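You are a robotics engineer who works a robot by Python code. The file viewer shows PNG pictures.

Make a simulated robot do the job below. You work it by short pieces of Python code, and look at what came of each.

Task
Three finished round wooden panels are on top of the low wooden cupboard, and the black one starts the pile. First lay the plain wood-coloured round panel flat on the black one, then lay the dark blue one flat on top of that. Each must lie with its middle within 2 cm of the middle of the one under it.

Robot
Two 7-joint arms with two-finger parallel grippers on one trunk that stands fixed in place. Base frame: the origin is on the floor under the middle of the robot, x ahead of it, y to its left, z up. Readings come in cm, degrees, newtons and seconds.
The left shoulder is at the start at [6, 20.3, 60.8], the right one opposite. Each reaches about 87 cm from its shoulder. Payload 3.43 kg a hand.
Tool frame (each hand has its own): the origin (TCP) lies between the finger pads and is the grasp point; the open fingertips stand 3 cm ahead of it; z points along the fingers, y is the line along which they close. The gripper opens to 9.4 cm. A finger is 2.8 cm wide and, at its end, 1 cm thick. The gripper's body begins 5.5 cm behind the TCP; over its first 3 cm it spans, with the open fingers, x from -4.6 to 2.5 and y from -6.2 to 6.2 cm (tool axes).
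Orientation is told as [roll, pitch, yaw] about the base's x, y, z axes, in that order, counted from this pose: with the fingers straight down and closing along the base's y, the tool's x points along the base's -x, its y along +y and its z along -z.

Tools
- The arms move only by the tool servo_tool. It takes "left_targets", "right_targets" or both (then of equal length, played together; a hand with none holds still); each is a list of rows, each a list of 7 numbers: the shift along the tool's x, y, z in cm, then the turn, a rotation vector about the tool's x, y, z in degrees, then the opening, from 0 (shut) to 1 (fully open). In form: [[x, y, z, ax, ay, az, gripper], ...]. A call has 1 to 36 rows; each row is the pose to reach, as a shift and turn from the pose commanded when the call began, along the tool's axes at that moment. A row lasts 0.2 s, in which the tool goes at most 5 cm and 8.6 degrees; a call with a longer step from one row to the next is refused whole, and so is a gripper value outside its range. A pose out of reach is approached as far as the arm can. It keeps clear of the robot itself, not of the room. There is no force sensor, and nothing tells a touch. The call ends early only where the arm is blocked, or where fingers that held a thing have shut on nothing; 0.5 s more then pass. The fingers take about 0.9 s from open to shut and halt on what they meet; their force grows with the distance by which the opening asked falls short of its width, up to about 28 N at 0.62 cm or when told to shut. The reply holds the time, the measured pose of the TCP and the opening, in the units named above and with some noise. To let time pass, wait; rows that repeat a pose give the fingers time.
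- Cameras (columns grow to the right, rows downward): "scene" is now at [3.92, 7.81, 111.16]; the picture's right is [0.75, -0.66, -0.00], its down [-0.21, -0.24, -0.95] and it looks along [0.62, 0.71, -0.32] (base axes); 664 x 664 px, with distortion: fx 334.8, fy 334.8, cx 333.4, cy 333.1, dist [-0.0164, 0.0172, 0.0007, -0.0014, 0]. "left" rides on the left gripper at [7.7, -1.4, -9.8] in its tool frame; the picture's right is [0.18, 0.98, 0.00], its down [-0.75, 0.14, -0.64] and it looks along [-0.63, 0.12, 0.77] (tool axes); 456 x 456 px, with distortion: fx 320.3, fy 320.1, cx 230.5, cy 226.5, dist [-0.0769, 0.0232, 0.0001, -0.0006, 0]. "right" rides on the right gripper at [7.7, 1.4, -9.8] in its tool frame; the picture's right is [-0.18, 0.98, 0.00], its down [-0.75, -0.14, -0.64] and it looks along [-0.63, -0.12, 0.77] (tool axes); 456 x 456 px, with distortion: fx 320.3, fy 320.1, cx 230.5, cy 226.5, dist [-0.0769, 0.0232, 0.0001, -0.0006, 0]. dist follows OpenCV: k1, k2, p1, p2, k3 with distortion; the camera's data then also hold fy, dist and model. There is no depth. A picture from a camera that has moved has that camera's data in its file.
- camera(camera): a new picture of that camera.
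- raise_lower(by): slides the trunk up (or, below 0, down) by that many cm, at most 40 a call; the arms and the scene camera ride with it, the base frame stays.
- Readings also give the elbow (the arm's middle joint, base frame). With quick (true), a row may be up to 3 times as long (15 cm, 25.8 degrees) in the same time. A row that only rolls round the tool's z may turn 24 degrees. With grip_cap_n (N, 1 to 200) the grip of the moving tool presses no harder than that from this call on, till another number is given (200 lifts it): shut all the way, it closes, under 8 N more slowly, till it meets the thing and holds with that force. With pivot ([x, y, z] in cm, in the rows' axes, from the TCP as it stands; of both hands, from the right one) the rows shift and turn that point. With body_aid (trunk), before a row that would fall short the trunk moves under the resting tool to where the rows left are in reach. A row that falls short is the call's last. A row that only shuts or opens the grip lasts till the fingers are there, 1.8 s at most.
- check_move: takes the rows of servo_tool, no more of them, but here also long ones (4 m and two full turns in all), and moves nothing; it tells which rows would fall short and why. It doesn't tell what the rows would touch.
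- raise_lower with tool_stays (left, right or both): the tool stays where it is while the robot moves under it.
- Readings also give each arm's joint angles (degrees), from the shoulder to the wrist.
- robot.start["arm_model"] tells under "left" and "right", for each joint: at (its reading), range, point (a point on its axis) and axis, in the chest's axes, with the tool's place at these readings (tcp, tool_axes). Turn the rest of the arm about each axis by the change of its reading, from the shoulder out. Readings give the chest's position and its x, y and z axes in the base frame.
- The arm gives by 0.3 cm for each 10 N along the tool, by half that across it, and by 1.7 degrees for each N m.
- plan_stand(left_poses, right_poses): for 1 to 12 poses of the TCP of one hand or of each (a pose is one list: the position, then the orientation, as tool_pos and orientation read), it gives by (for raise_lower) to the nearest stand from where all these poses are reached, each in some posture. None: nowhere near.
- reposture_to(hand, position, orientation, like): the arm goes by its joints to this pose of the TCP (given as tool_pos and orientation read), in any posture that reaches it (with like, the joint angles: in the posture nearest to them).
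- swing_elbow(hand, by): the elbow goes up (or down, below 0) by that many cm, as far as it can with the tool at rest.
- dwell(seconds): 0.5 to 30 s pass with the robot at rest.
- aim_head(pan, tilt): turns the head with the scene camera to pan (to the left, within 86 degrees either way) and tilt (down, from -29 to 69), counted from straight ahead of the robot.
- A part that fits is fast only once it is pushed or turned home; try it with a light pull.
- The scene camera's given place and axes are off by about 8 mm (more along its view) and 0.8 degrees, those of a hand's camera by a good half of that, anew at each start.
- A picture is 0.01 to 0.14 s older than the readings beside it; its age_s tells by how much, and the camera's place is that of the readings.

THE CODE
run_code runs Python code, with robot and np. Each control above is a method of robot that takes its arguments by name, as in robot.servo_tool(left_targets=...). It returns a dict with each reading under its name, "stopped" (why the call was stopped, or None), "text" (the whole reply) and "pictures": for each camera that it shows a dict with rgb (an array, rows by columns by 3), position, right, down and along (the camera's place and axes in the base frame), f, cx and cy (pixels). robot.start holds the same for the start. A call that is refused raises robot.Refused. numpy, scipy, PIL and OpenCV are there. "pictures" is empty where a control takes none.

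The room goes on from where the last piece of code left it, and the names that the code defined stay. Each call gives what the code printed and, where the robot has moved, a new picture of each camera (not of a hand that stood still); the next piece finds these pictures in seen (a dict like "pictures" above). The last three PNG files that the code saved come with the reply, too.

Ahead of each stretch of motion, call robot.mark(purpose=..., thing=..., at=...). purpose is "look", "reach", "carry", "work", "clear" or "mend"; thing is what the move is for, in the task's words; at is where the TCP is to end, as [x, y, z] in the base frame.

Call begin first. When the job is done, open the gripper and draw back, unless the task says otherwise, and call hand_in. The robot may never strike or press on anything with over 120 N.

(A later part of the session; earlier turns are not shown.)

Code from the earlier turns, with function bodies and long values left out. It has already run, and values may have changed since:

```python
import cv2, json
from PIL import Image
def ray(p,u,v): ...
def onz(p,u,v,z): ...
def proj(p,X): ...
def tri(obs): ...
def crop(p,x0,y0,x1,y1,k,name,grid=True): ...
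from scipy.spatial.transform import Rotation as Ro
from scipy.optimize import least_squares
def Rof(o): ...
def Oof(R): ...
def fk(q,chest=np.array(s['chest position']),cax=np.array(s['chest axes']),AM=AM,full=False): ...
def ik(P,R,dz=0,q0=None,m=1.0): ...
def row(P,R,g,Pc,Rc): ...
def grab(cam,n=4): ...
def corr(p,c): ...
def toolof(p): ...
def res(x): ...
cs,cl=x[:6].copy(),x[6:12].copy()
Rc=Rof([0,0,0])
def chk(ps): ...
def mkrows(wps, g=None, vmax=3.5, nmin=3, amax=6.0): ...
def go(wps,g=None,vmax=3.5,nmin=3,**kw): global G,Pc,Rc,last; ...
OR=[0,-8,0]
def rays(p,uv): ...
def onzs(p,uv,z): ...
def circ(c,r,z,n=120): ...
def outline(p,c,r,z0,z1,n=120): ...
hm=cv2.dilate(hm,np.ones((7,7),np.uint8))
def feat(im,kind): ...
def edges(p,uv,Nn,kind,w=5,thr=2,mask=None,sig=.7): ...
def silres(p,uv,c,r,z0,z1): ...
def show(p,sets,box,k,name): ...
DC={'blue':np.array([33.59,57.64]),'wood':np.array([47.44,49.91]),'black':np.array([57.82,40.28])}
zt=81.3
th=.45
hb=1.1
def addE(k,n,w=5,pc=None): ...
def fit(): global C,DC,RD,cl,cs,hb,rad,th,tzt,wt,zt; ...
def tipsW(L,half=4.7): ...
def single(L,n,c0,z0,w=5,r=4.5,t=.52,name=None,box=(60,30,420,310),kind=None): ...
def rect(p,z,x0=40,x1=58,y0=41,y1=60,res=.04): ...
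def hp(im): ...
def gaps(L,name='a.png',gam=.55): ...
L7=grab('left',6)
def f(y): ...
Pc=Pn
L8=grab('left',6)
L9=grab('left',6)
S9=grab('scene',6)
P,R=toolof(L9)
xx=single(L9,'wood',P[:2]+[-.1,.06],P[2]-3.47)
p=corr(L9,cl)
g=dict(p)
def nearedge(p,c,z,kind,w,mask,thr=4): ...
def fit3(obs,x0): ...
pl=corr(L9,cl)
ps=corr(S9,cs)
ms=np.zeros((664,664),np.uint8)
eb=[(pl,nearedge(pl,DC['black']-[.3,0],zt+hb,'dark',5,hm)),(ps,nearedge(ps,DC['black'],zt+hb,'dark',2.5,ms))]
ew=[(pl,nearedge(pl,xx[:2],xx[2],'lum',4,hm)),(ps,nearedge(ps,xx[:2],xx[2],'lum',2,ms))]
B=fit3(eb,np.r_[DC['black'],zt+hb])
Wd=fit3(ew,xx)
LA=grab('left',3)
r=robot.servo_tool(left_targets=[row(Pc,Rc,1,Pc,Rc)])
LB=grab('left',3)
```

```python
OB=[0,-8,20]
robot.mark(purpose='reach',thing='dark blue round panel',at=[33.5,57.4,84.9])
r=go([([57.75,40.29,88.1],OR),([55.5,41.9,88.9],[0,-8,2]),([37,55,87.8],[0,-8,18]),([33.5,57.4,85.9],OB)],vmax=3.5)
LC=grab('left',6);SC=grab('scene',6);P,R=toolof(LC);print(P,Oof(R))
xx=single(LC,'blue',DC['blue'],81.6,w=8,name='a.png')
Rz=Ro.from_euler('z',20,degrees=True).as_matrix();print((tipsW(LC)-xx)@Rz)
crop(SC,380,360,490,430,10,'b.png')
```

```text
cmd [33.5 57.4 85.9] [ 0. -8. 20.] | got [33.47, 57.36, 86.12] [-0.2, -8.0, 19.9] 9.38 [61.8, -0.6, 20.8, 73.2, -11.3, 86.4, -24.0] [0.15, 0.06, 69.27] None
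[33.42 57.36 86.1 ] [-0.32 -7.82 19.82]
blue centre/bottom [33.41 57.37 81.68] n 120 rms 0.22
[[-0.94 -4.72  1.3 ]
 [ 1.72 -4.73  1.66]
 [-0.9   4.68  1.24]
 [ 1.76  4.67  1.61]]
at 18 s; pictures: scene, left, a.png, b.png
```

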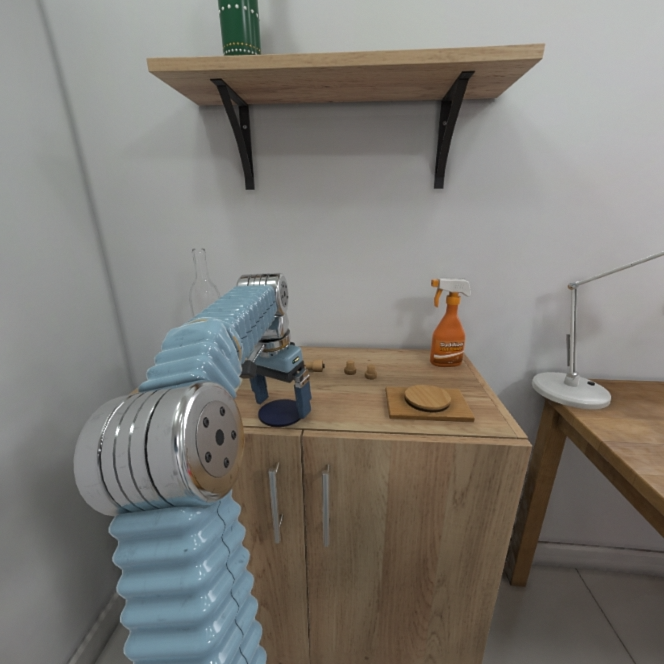

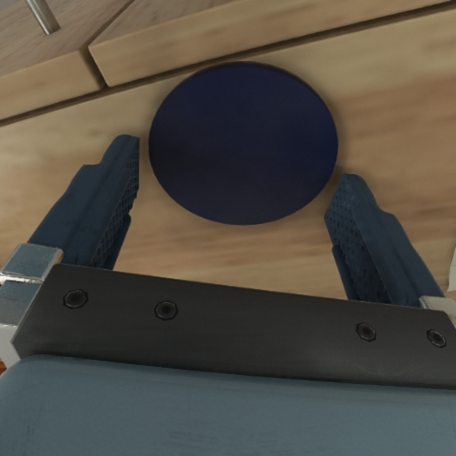

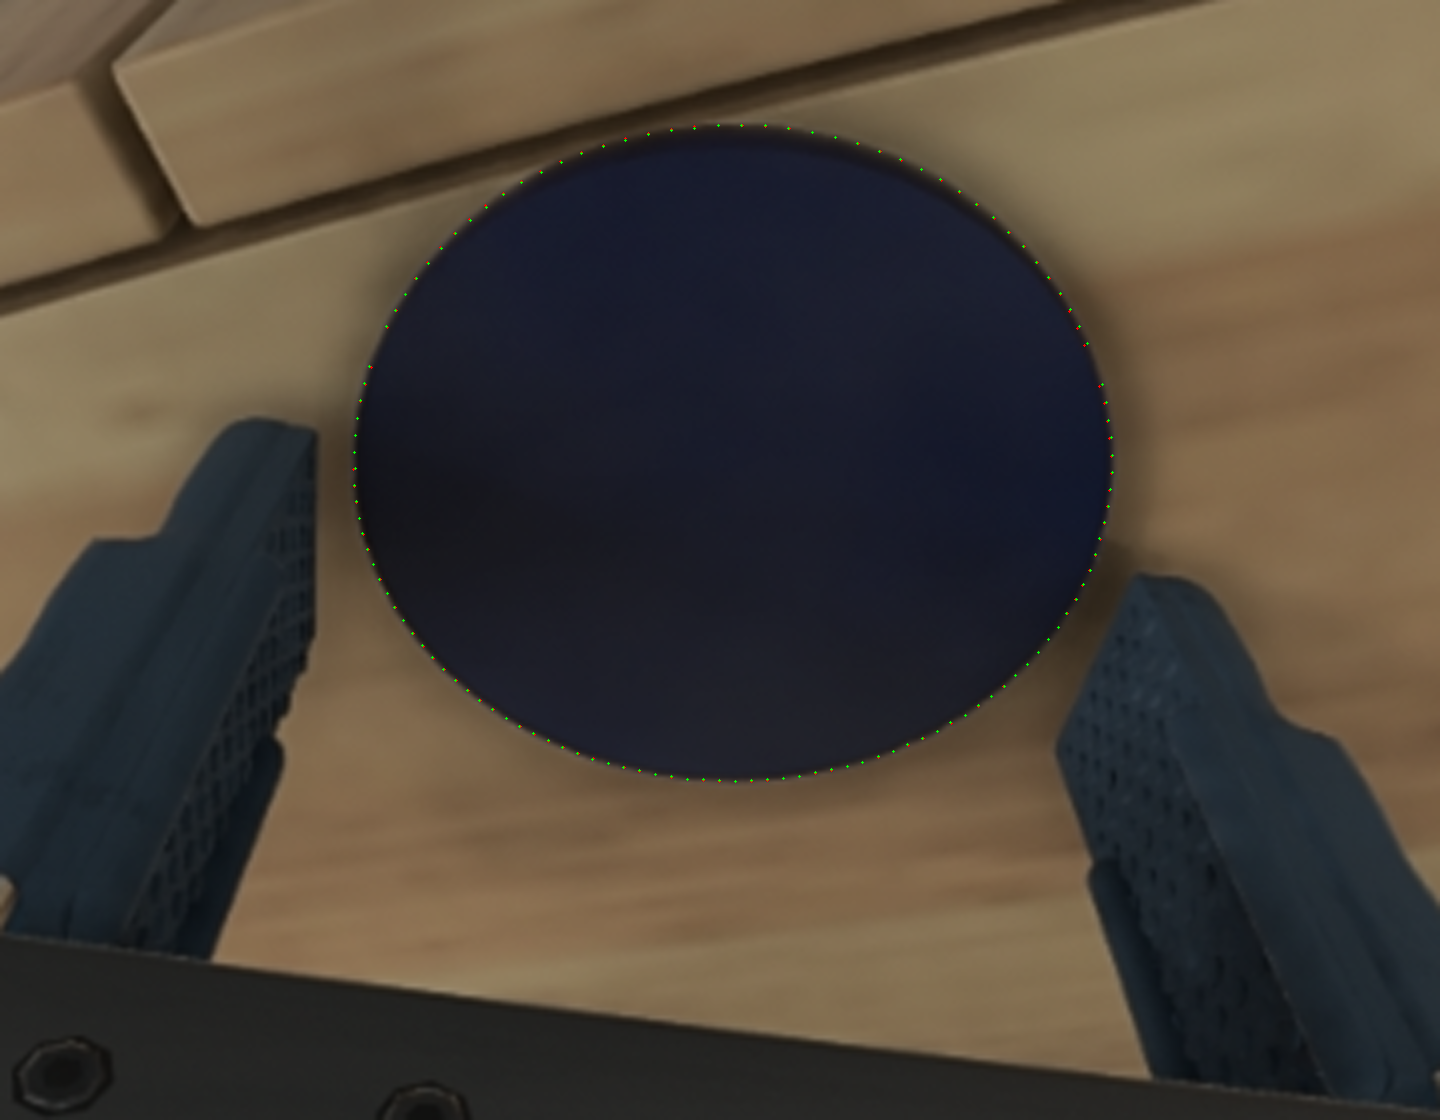

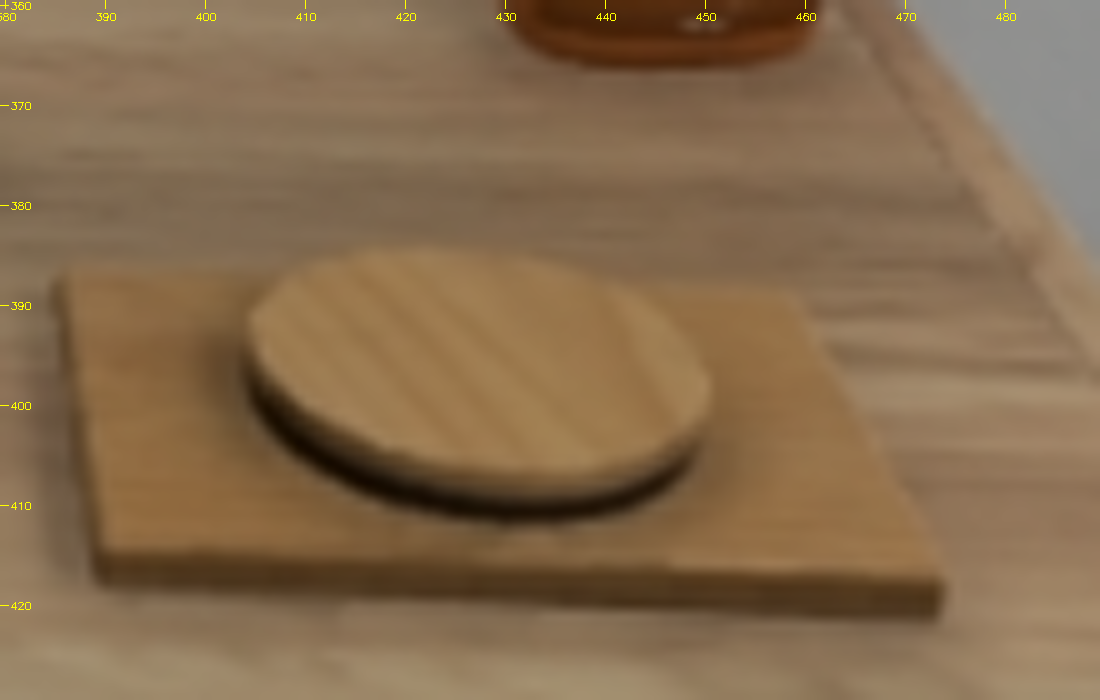

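```python
r=go([([33.57,57.46,84.86],OB)],vmax=1,nmin=3)
LD=grab('left',4);P,R=toolof(LD);print(P,Oof(R))
xx=single(LD,'blue',xx[:2],xx[2],w=5);T=(tipsW(LD)-xx)@Rz;print(T)
if T[[0,2],2].mean()<.43:
    G=8.3/9.4
    r=robot.servo_tool(left_targets=[row(Pc,Rc,G,Pc,Rc)],grip_cap_n=15);print(r['left_tool_pos'],r['left_gripper_width'],r['stopped'])
    LE=grab('left',4);P,R=toolof(LE);xx=single(LE,'blue',xx[:2],xx[2],w=5);print(P,xx-P);gaps(LE)
else: gaps(LD)
```

```text
cmd [33.57 57.46 84.86] [ 0. -8. 20.] | got [33.57, 57.46, 85.16] [-0.2, -8.1, 19.9] 9.38 [61.9, -0.6, 20.4, 74.8, -11.2, 84.8, -24.1] [0.15, 0.06, 69.27] None
[33.6  57.28 85.02] [-0.21 -7.99 19.92]
blue centre/bottom [33.45 57.26 81.52] n 101 rms 0.20
[[-0.78 -4.73  0.36]
 [ 1.88 -4.74  0.74]
 [-0.76  4.67  0.33]
 [ 1.9   4.66  0.7 ]]
[33.54, 57.47, 85.15] 8.84 None
blue centre/bottom [33.42 57.53 81.71] n 101 rms 0.27
[33.57 57.51 85.18] [-0.15  0.02 -3.46]
at 19 s; pictures: scene, left, a.png
```

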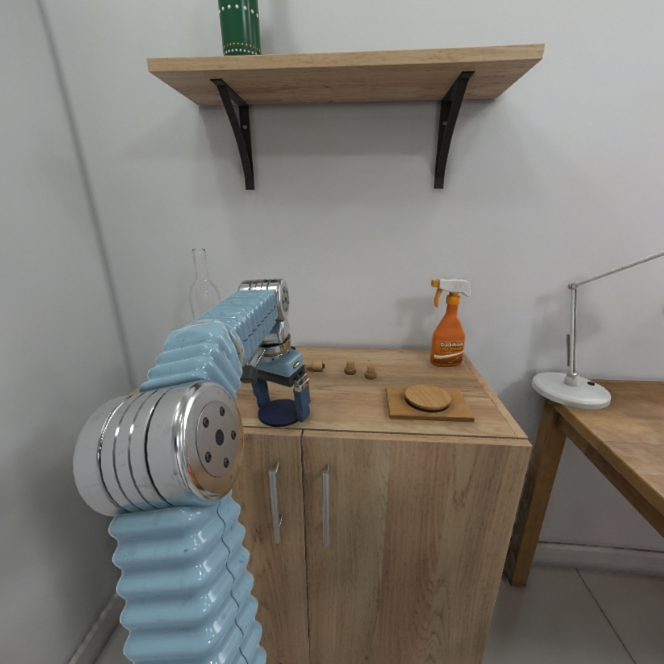

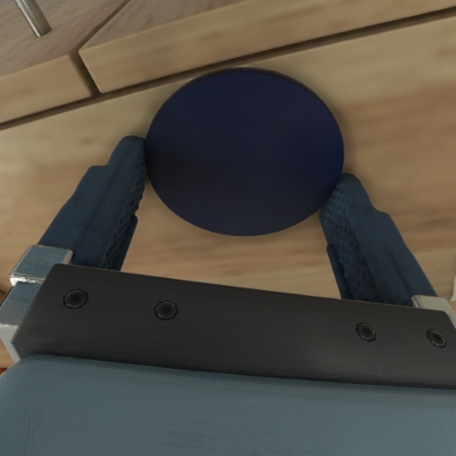

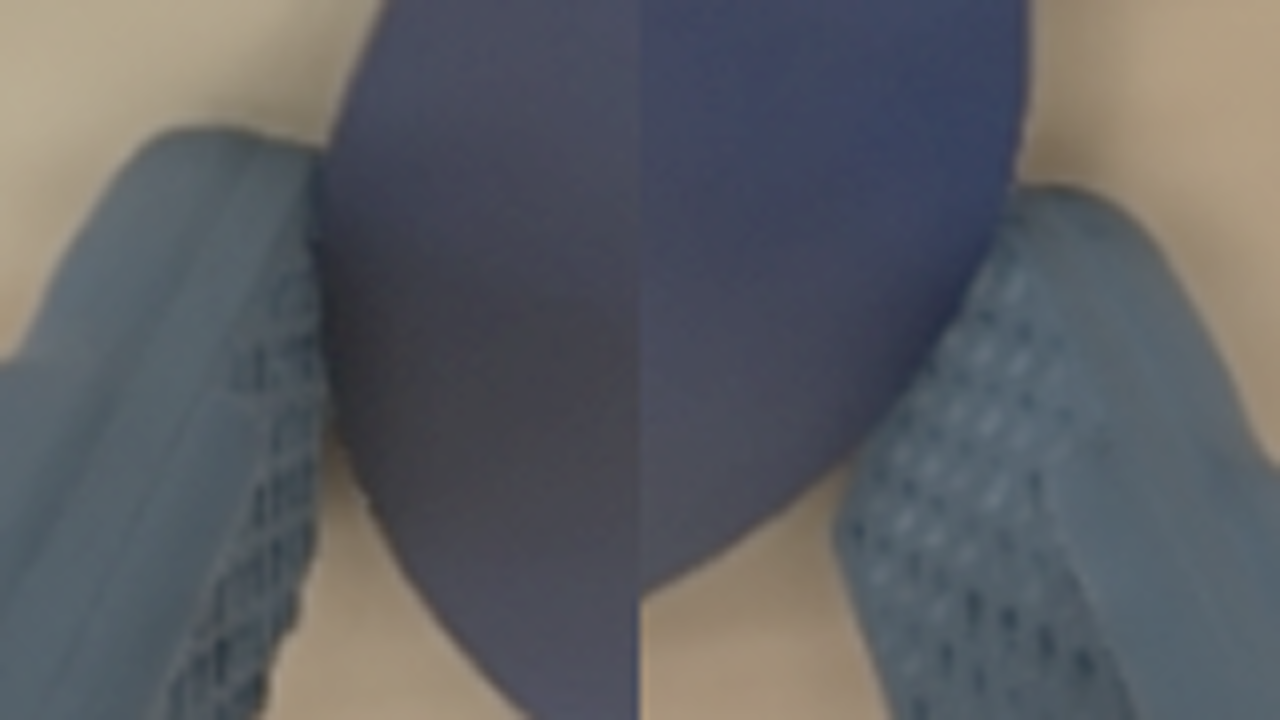

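```python
robot.mark(purpose='carry',thing='dark blue round panel',at=[57.77,40.31,87.2])
r=go([([33.6,57.44,86.2],OB),([37,55.1,88.3],OB),([46,48.7,89.0],OB),([55.5,41.95,88.7],OB),([57.77,40.31,88.0],OB)],vmax=3)
LF=grab('left',6);SF=grab('scene',6);P,R=toolof(LF);print(P,Oof(R))
xx=single(LF,'blue',P[:2]+[-.15,.02],P[2]-3.47);print(xx-P)
g=dict(LF);g['rgb']=(255*(LF['rgb']/255.)**.7).astype(np.uint8)
pl=corr(LF,cl)
show(g,[outline(pl,xx[:2],4.5,xx[2]-1.85,xx[2]-1.85)[0]],(60,20,420,290),4,'a.png')
crop(SF,380,340,490,430,10,'b.png')
```

```text
cmd [57.77 40.31 88.  ] [ 0. -8. 20.] | got [44.08, 50.06, 89.2] [0.0, -7.9, 20.1] 8.38 [43.6, 10.5, 30.3, 60.3, -25.4, 96.1, -1.5] [0.19, 0.06, 69.27] stopped in row 8 (left hand): the held thing left the tool; the commanded pose is now the measured one
[43.96 50.06 88.99] [ 0.09 -7.7  20.31]
Traceback (most recent call last):
  File "code15", line 10, in <lambda>
    so=least_squares(lambda y:silres(p,e,y[:2],r,y[2],y[2]+t),xx,loss='soft_l1',f_scale=.5);xx=so.x
                              ~~~~~~^^^^^^^^^^^^^^^^^^^^^^^^^
  File "code12", line 39, in silres
    A=onzs(p,uv,z0)[:,:2];B=onzs(p,uv,z1)[:,:2];d=B-A
      ~~~~^^^^^^^^^
  File "code12", line 7, in onzs
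    d=rays(p,uv);return p['position']+d*((z-p['position'][2])/d[:,2:])
  File "code12", line 4, in rays
    n=cv2.undistortPoints(np.array(uv,float).reshape(-1,1,2),K,np.array(p['dist'],float)).reshape(-1,2)
      ~~~~~~~~~~~~~~~~~~~^^^^^^^^^^^^^^^^^^^^^^^^^^^^^^^^^^^^^^^^^^^^^^^^^^^^^^^^^^^^^^^^
cv2.error: OpenCV(4.12.0) /io/opencv/modules/calib3d/src/undistort.dispatch.cpp:347: error: (-215:Assertion failed) CV_IS_MAT(_src) && CV_IS_MAT(_dst) && (_src->rows == 1 || _src->cols == 1) && (_dst->rows == 1 || _dst->cols == 1) && _src->cols + _src->rows - 1 == _dst->rows + _dst->cols - 1 && (CV_MAT_TYPE(_src->type) == CV_32FC2 || CV_MAT_TYPE(_src->type) == CV_64FC2) && (CV_MAT_TYPE(_dst->type) == CV_32FC2 || CV_MAT_TYPE(_dst->type) == CV_64FC2) in function 'cvUndistortPointsInternal'
at 21 s; pictures: scene, left
```

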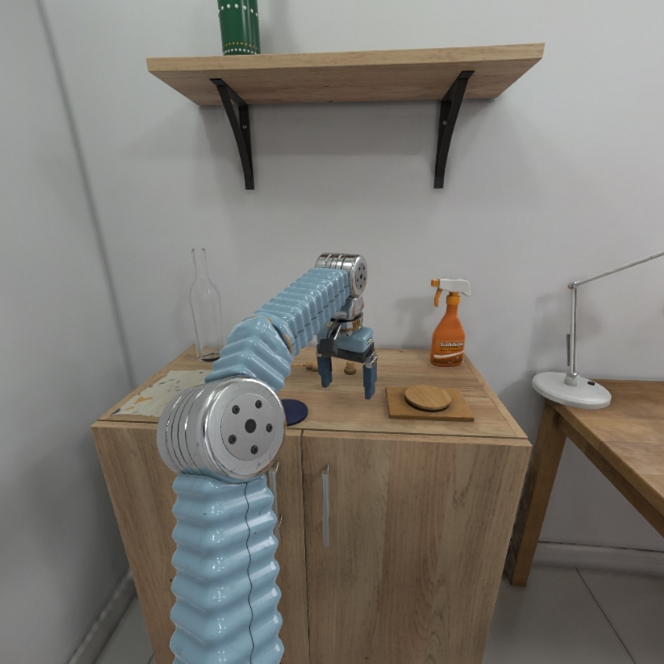

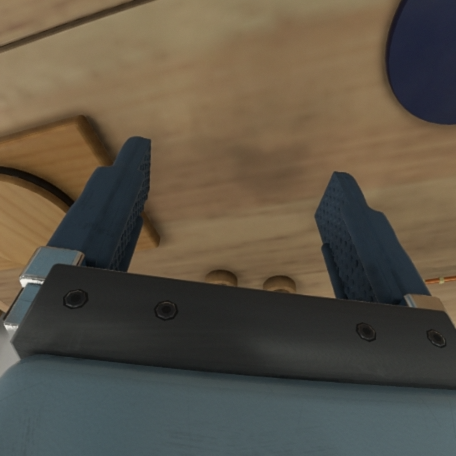

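```python
print(last['text'])
Pc=np.array([44.05,50.06,89.05]);Rc=Rof([0.05,-7.8,20.2])
pl=corr(LF,cl);c=np.array([34.5,57.])
for w in(14,5,3):
    uv,Nn,near=outline(pl,c,4.5,81.62,82.14);e=edges(pl,uv,Nn,'dark',w,4,hm)
    so=least_squares(lambda y:silres(pl,e,y,4.5,81.62,82.14),c,loss='soft_l1');c=so.x;print(c,len(e),np.abs(so.fun).mean())
blue2=c
for nm,L,n,R_ in (('wood open',L7,'wood',np.eye(3)),('wood held',L8,'wood',np.eye(3)),('carried',L9,'wood',np.eye(3)),('set',LA,'wood',np.eye(3)),('released',LB,'wood',np.eye(3)),('blue open',LD,'blue',Rz),('blue held',LE,'blue',Rz)):
    P,R=toolof(L);y=single(L,n,P[:2]+[-.1,.05],P[2]-3.45,w=4);T=(tipsW(L)-y)@R_;print(nm,T[[0,2]].mean(0))
for t in(-3,-4,-5):
    ps=[[34.6,57,86,0,t,20],[34.6,57,84.7,0,t,20],[46,48.7,87.5,0,t,20],[50,46,88.0,0,t,20],[57.8,40.3,87.8,0,t,20],[57.8,40.3,87.1,0,t,20],[57.8,40.3,88.1,0,t,20]]
    print(t,chk(ps),ik(np.array(ps[-1][:3]),Rof(ps[-1][3:]),8.6,[19,33,33,37,-40,104,-6])[0])
Image.fromarray(cv2.resize(np.vstack([np.hstack([(255*(L['rgb'][125:200,115:175]/255.)**.55).astype(np.uint8) for L in(L7,L8,L9,LB,LE)]),np.hstack([(255*(L['rgb'][160:235,305:365]/255.)**.55).astype(np.uint8) for L in(L7,L8,L9,LB,LE)])]),None,fx=5.5,fy=5.5,interpolation=cv2.INTER_CUBIC)).save('a.png')
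crop(SF,260,350,480,440,6,'b.png')
```

```text
time: 21.3
left_tool_pos: [44.08, 50.06, 89.2]
left_orientation: [0.0, -7.9, 20.1]
left_gripper_width: 8.38
left_joint angles: [43.6, 10.5, 30.3, 60.3, -25.4, 96.1, -1.5]
left_elbow: [14.1, 36.42, 99.0]
right_tool_pos: [42.5, -20.36, 94.33]
right_orientation: [-0.1, 0.0, 0.0]
right_gripper_width: 9.43
right_joint angles: [4.3, 10.6, 34.5, 70.1, -24.7, 110.0, 23.6]
right_elbow: [15.28, -30.36, 101.07]
left joints allow a turn about the tool's z of: [170.0, -170.0]
trunk travel left (down, up): [-24.9, 0.1]
chest position: [0.19, 0.06, 69.27]
chest axes: [[1.0, 0.0002, -0.0022], [-0.0002, 1.0, -0.0007], [0.0022, 0.0007, 1.0]]
head pan, tilt: [48.9, 18.6]
stopped in row 8 (left hand): the held thing left the tool; the commanded pose is now the measured one
[33.82 56.92] 34 0.151014819270058
[33.82 56.92] 35 0.15892712391070798
[33.82 56.92] 35 0.17211528191681377
wood centre/bottom [47.13 49.83 81.61] n 101 rms 0.89
wood open [-0.82 -0.06  0.3 ]
wood centre/bottom [47.09 49.88 81.59] n 98 rms 0.79
wood held [-0.83 -0.07  0.31]
wood centre/bottom [57.59 40.29 84.18] n 76 rms 0.50
carried [-0.88 -0.06  0.36]
wood centre/bottom [57.65 40.33 83.41] n 75 rms 0.81
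set [-0.89 -0.06  0.37]
wood centre/bottom [57.61 40.2  83.39] n 71 rms 0.44
released [-0.87 -0.09  0.23]
blue centre/bottom [33.45 57.26 81.52] n 101 rms 0.20
blue open [-0.77 -0.03  0.34]
blue centre/bottom [33.42 57.52 81.71] n 103 rms 0.29
blue held [-0.79 -0.07  0.31]
-3 left hand would fall short: row 5, 7 (row 5: joint 6 at its end (1 is at the shoulder); short by 1.5 cm and 0.0 degrees; no clear posture reaches the last pose from here; it does with the tool turned by [27.0, -13.0, 1.0] degrees about the base axes; with body_aid the robot looks for a place from which the rows are in reach) [  1.26  42.42 -25.32  15.82  -2.33 114.    -0.7 ]
-4 left hand would fall short: row 7 (row 7: joint 6 at its end (1 is at the shoulder); short by 0.6 cm and 0.0 degrees; no clear posture reaches the last pose from here; it does with the tool turned by [27.0, -13.0, 1.0] degrees about the base axes; with body_aid the robot looks for a place from which the rows are in reach) [  2.16  42.57 -20.75  14.79  -6.   114.    -0.15]
-5 every row is in reach [  4.56  42.28  -5.38  14.37 -18.82 114.     1.72]
at 21 s; pictures: scene, a.png, b.png
```

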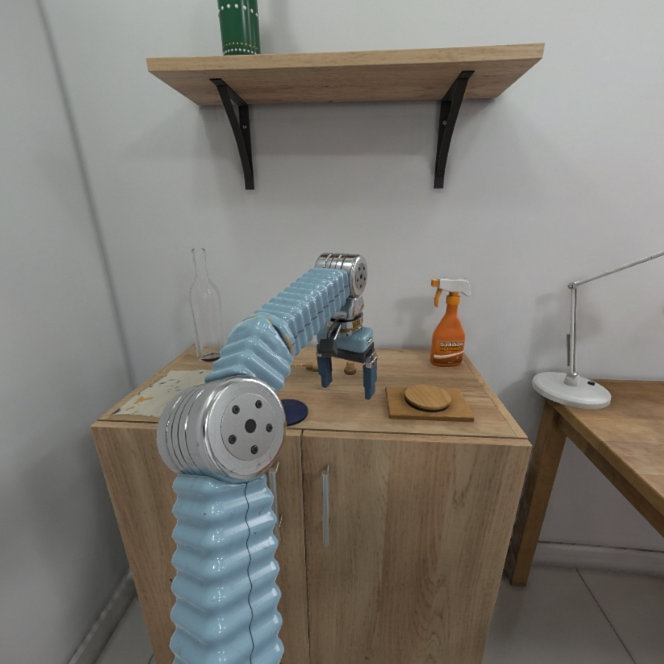

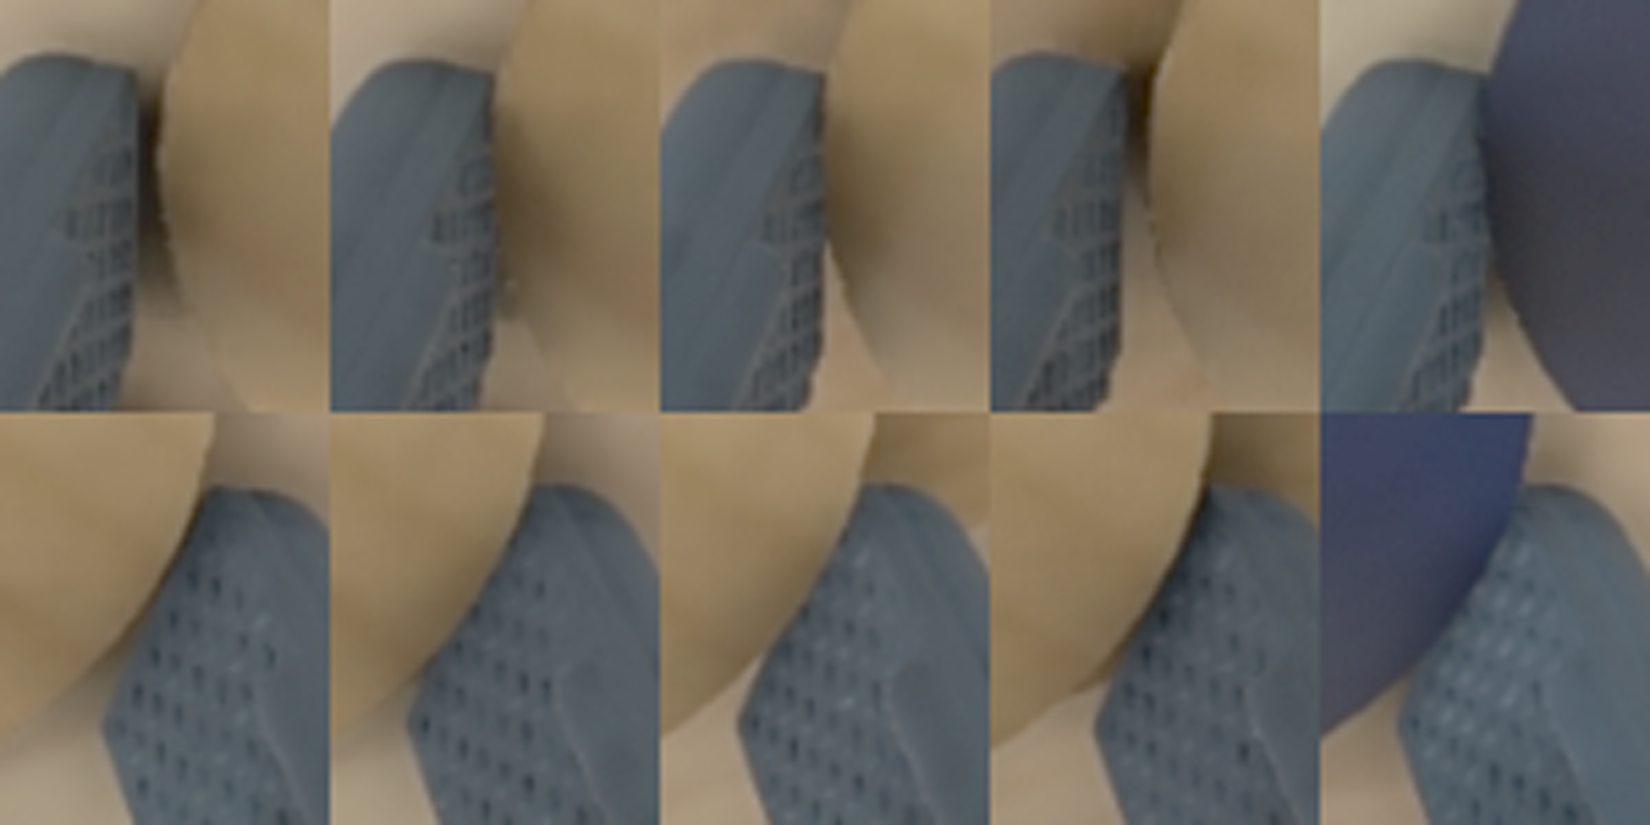

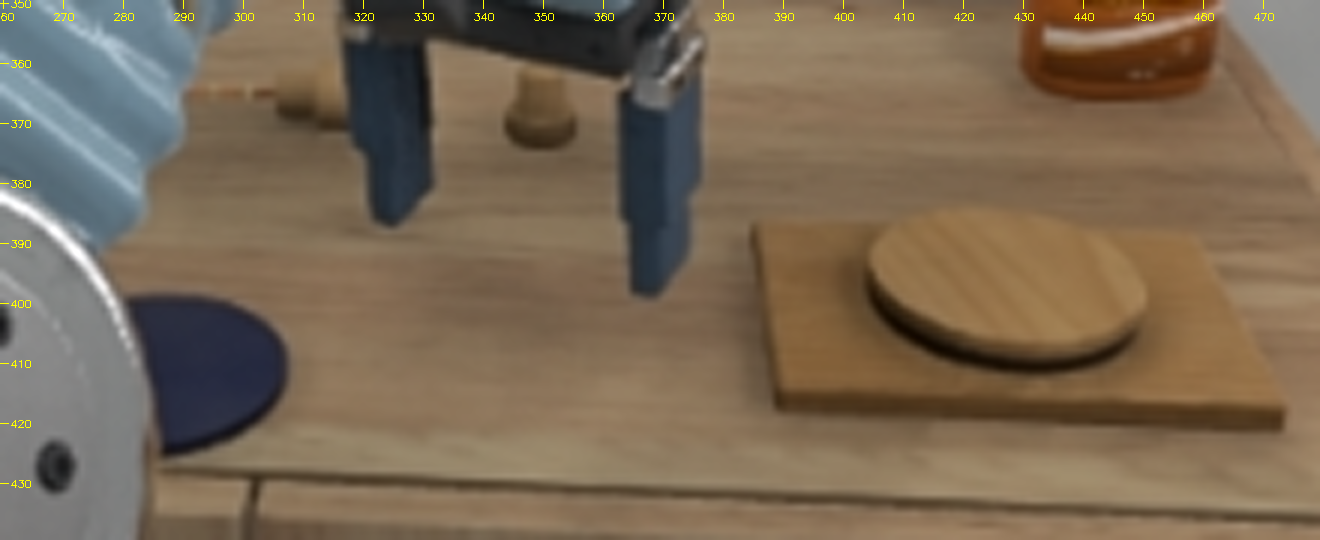

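```python
OC=[0.2,-2,20]
robot.mark(purpose='mend',thing='dark blue round panel',at=[34.2,57.08,84.7])
r=go([([36,55.8,87.3],[0.2,-3,20]),([34.2,57.08,85.8],OC)],g=1.0,vmax=2.6)
LG=grab('left',6);P,R=toolof(LG);print(P,Oof(R))
xx=single(LG,'blue',blue2,81.6,w=9,name='a.png');print((tipsW(LG)-xx)@Rz)
```

```text
cmd [34.2  57.08 85.8 ] [ 0.2 -2.  20. ] | got [34.3, 57.18, 85.86] [0.0, -2.1, 19.9] 9.37 [57.3, 4.0, 21.1, 67.8, -16.8, 93.8, -20.1] [0.16, 0.07, 69.27] None
[34.27 57.13 85.74] [ 0.02 -2.13 20.01]
blue centre/bottom [34.11 56.95 81.47] n 113 rms 0.19
[[-1.02 -4.59  1.23]
 [ 1.67 -4.59  1.33]
 [-1.02  4.81  1.23]
 [ 1.67  4.81  1.33]]
at 23 s; pictures: scene, left, a.png
```

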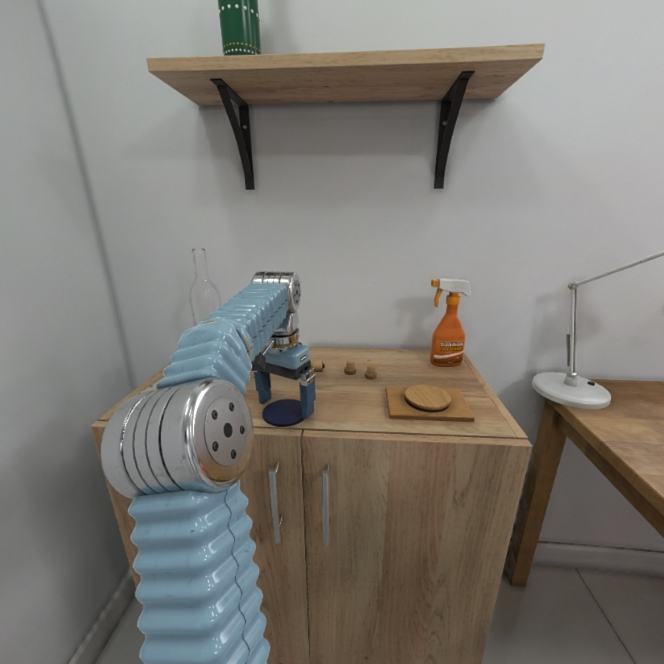

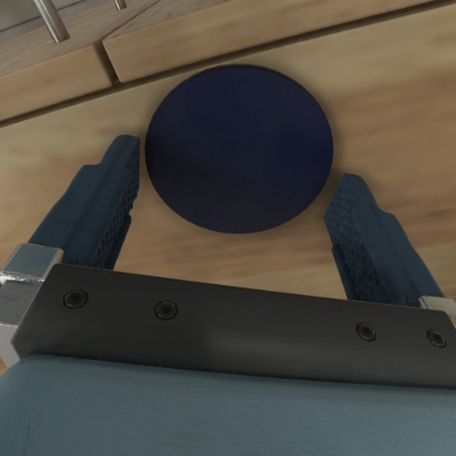

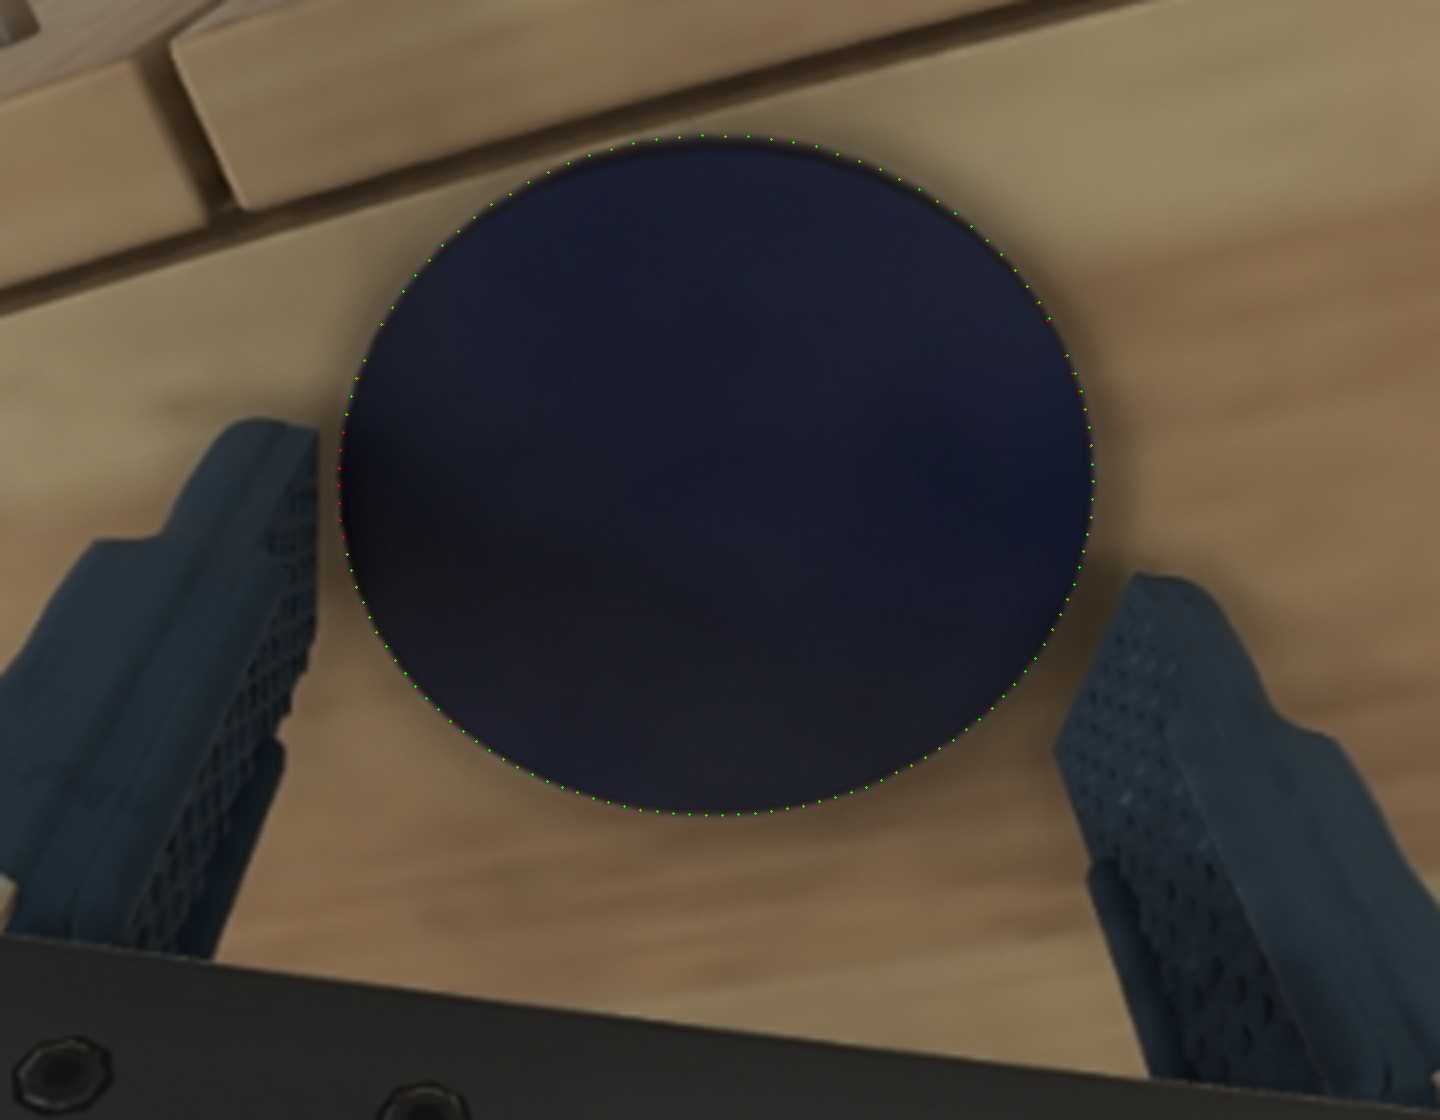

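```python
r=go([([34.29,56.93,85.35],OC),([34.3,56.93,84.62],OC)],vmax=1,nmin=4)
LH=grab('left',4);P,R=toolof(LH);print(P,Oof(R),r['chest axes'])
xx=single(LH,'blue',xx[:2],xx[2],w=6);T=(tipsW(LH)-xx)@Rz;print(T)
if T[[0,2],2].mean()<.36:
    G=8.3/9.4
    r=robot.servo_tool(left_targets=[row(Pc,Rc,G,Pc,Rc)],grip_cap_n=11);print(r['left_tool_pos'],r['left_gripper_width'],r['stopped'])
    LI=grab('left',4);P,R=toolof(LI);xx=single(LI,'blue',xx[:2],xx[2],w=6);print(P,xx-P,(tipsW(LI)-xx)@Rz);gaps(LI)
else: gaps(LH)
```

```text
cmd [34.3  56.93 84.62] [ 0.2 -2.  20. ] | got [34.35, 56.86, 85.02] [0.0, -2.3, 20.1] 9.36 [57.5, 3.5, 20.8, 70.2, -16.4, 91.8, -19.9] [0.14, 0.05, 69.29] None
[34.31 56.91 84.96] [ 0.04 -2.22 20.1 ] [[1.0, 0.0, -0.0014], [0.0, 1.0, -0.0005], [0.0014, 0.0005, 1.0]]
blue centre/bottom [34.06 56.94 81.56] n 98 rms 0.18
[[-1.   -4.82  0.34]
 [ 1.69 -4.81  0.45]
 [-1.01  4.58  0.35]
 [ 1.67  4.59  0.45]]
[34.39, 56.93, 85.09] 8.88 None
blue centre/bottom [34.07 56.68 81.52] n 97 rms 0.20
[34.32 56.71 84.92] [-0.25 -0.03 -3.4 ] [[-0.99 -4.76  0.36]
 [ 1.7  -4.75  0.45]
 [-1.01  4.64  0.36]
 [ 1.67  4.65  0.44]]
at 25 s; pictures: scene, left, a.png
```

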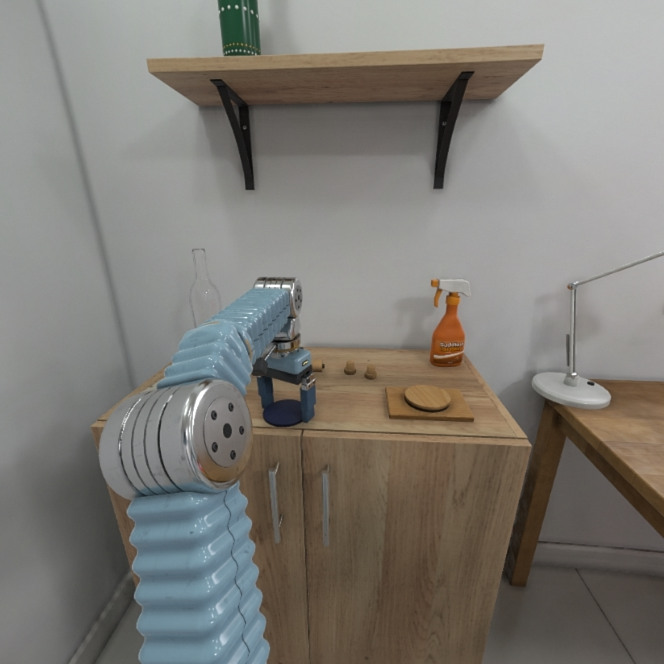

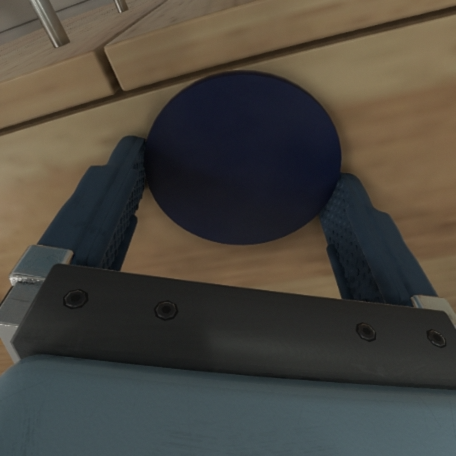

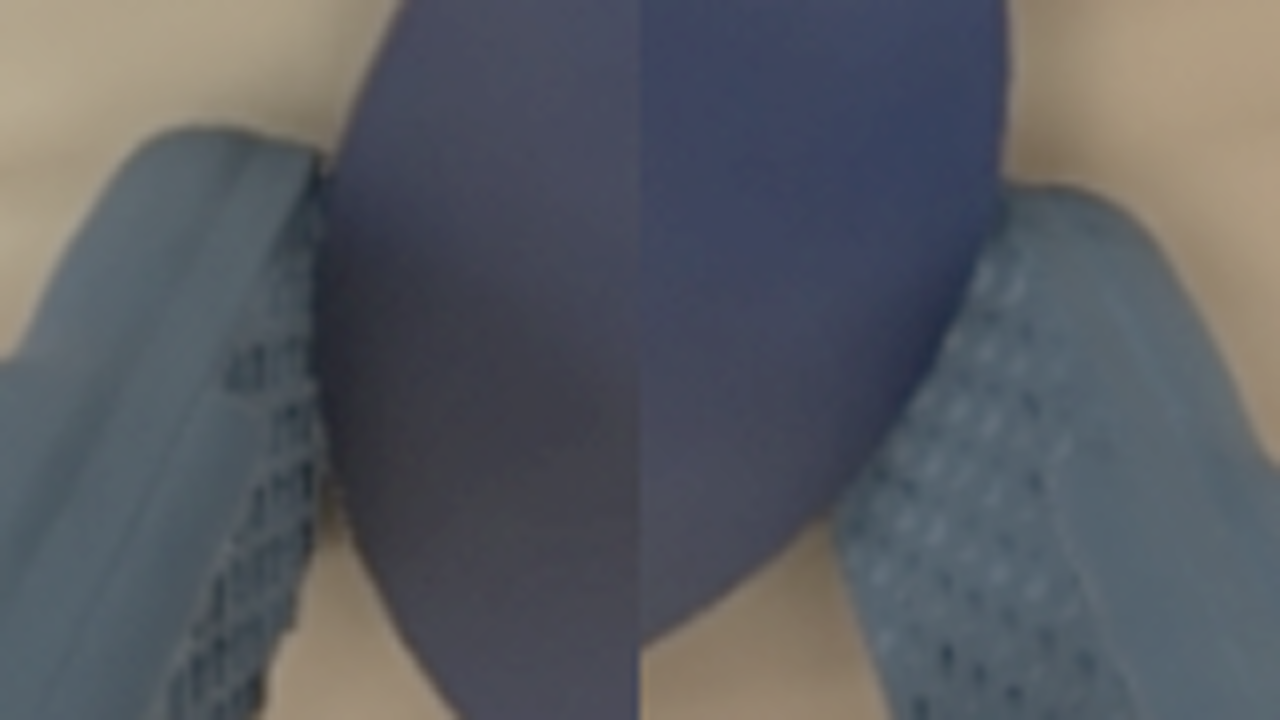

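```python
robot.mark(purpose='carry',thing='dark blue round panel',at=[57.75,40.3,87.2])
r=go([([34.3,56.93,85.7],OC)],vmax=.4,nmin=4)
LJ=grab('left',4);SJ=grab('scene',4);P,R=toolof(LJ);print(P,Oof(R))
xx=single(LJ,'blue',P[:2]+[-.25,-.03],P[2]-3.4,w=8);print(xx-P,(tipsW(LJ)-xx)@Rz)
Image.fromarray(cv2.resize(np.dstack([LI['rgb'][50:270,110:380,0],LJ['rgb'][50:270,110:380,0],LJ['rgb'][50:270,110:380,0]]),None,fx=4,fy=4,interpolation=cv2.INTER_CUBIC)).save('a.png')
crop(SJ,245,370,335,440,12,'b.png')
```

```text
cmd [34.3  56.93 85.7 ] [ 0.2 -2.  20. ] | got [34.39, 56.95, 85.81] [-0.1, -1.9, 20.1] 8.88 [56.9, 3.9, 21.0, 68.3, -16.8, 93.6, -19.7] [0.16, 0.07, 69.27] None
[34.35 56.88 85.76] [-0.09 -1.9  20.18]
blue centre/bottom [34.12 56.85 82.35] n 100 rms 0.24
[-0.23 -0.03 -3.41] [[-1.   -4.76  0.37]
 [ 1.68 -4.75  0.46]
 [-1.03  4.64  0.36]
 [ 1.65  4.65  0.45]]
at 26 s; pictures: scene, left, a.png, b.png
```

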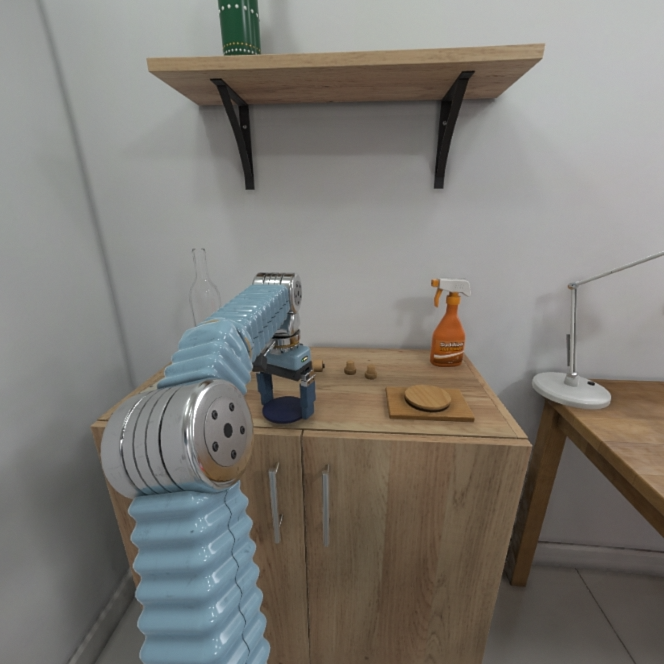

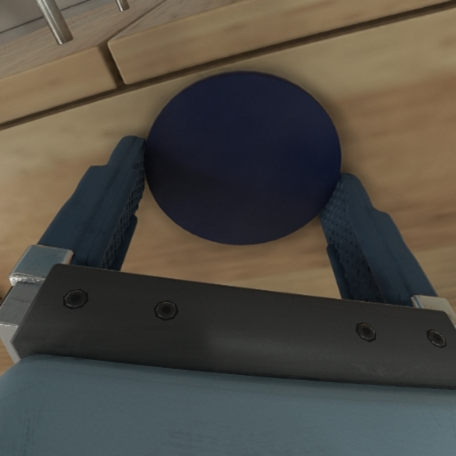

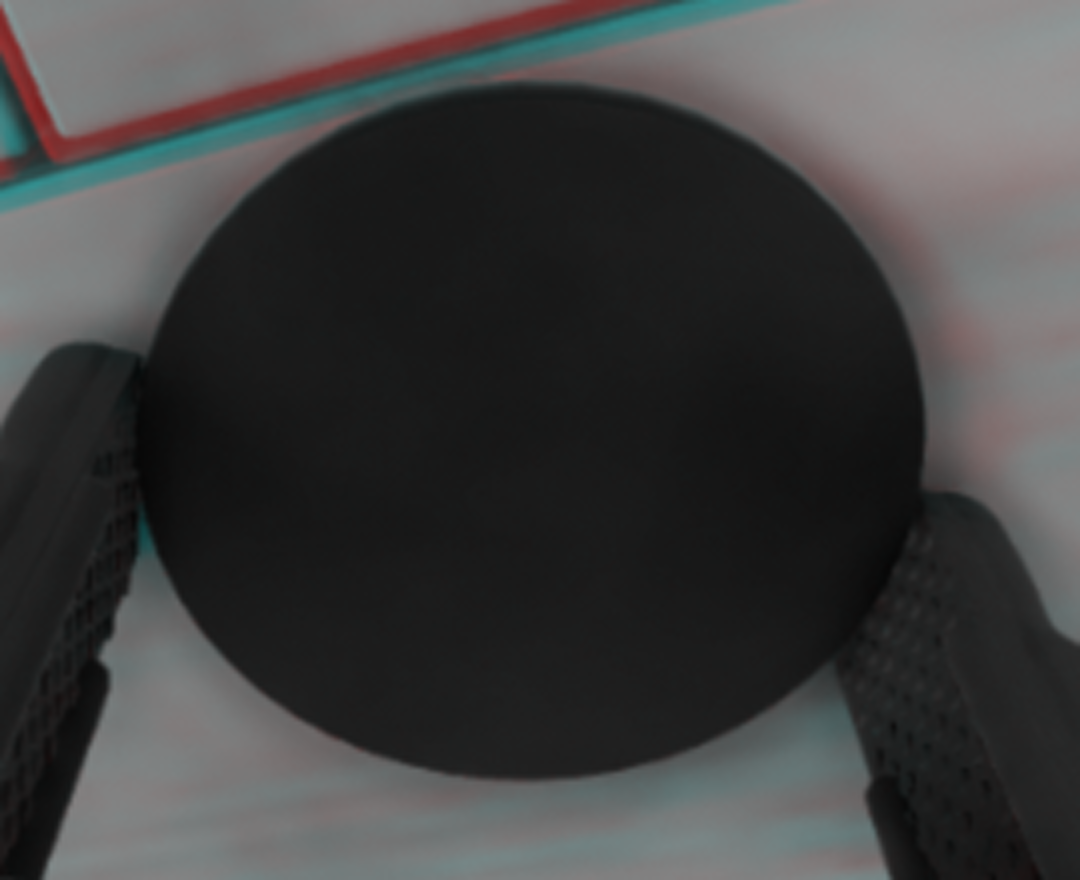

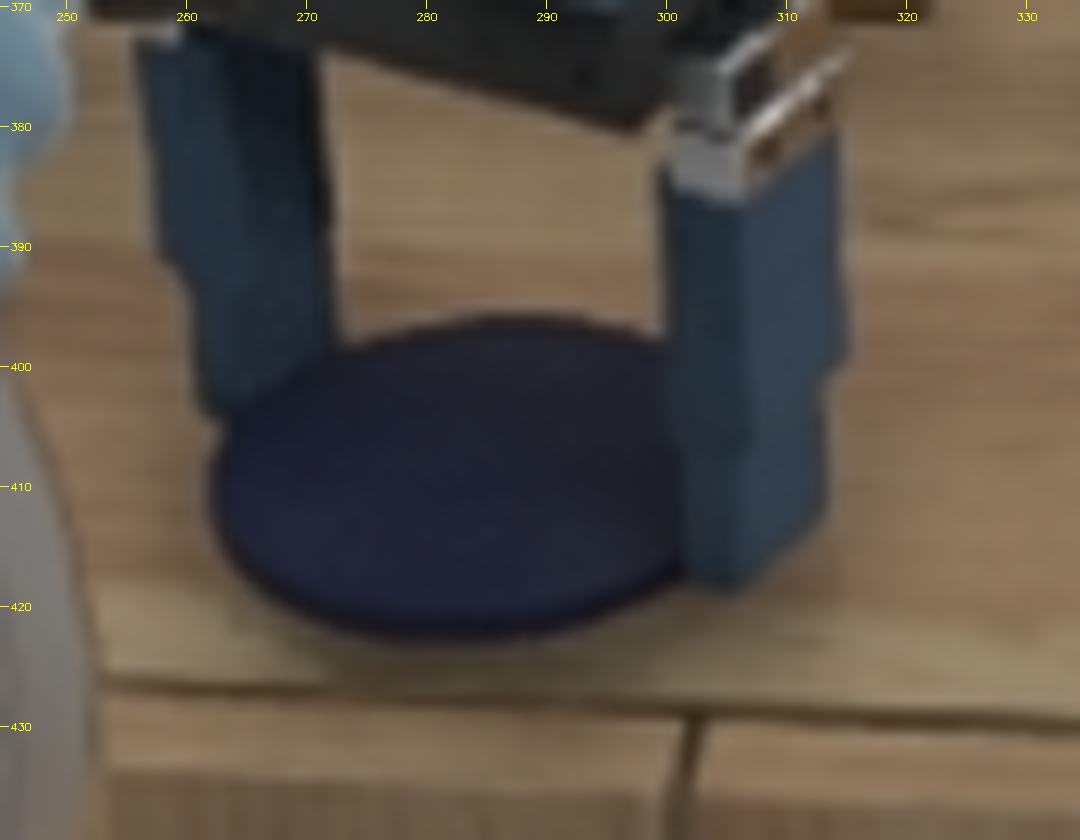

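```python
OD=[0.1,-5.5,20]
r=go([([41,52.4,86.3],[0.2,-2.2,20]),([48.5,47,88.0],[0.2,-3.5,20]),([54,43,88.1],[0.1,-5,20]),([57.6,40.3,87.95],OD)],vmax=2.0)
LK=grab('left',6);SK=grab('scene',6);P,R=toolof(LK);print(P,Oof(R))
g=(255*(LK['rgb']/255.)**.7).astype(np.uint8);crop(g,60,20,420,290,4,'a.png')
crop(SK,380,340,490,430,10,'b.png')
```

```text
cmd [57.6  40.3  87.95] [ 0.1 -5.5 20. ] | got [57.76, 40.22, 88.12] [0.1, -5.7, 20.1] 8.88 [11.8, 38.1, 25.3, 24.1, -41.4, 111.6, 8.6] [0.22, 0.04, 69.27] None
[57.71 40.18 87.9 ] [ 0.1  -5.63 20.16]
at 32 s; pictures: scene, left, a.png, b.png
```

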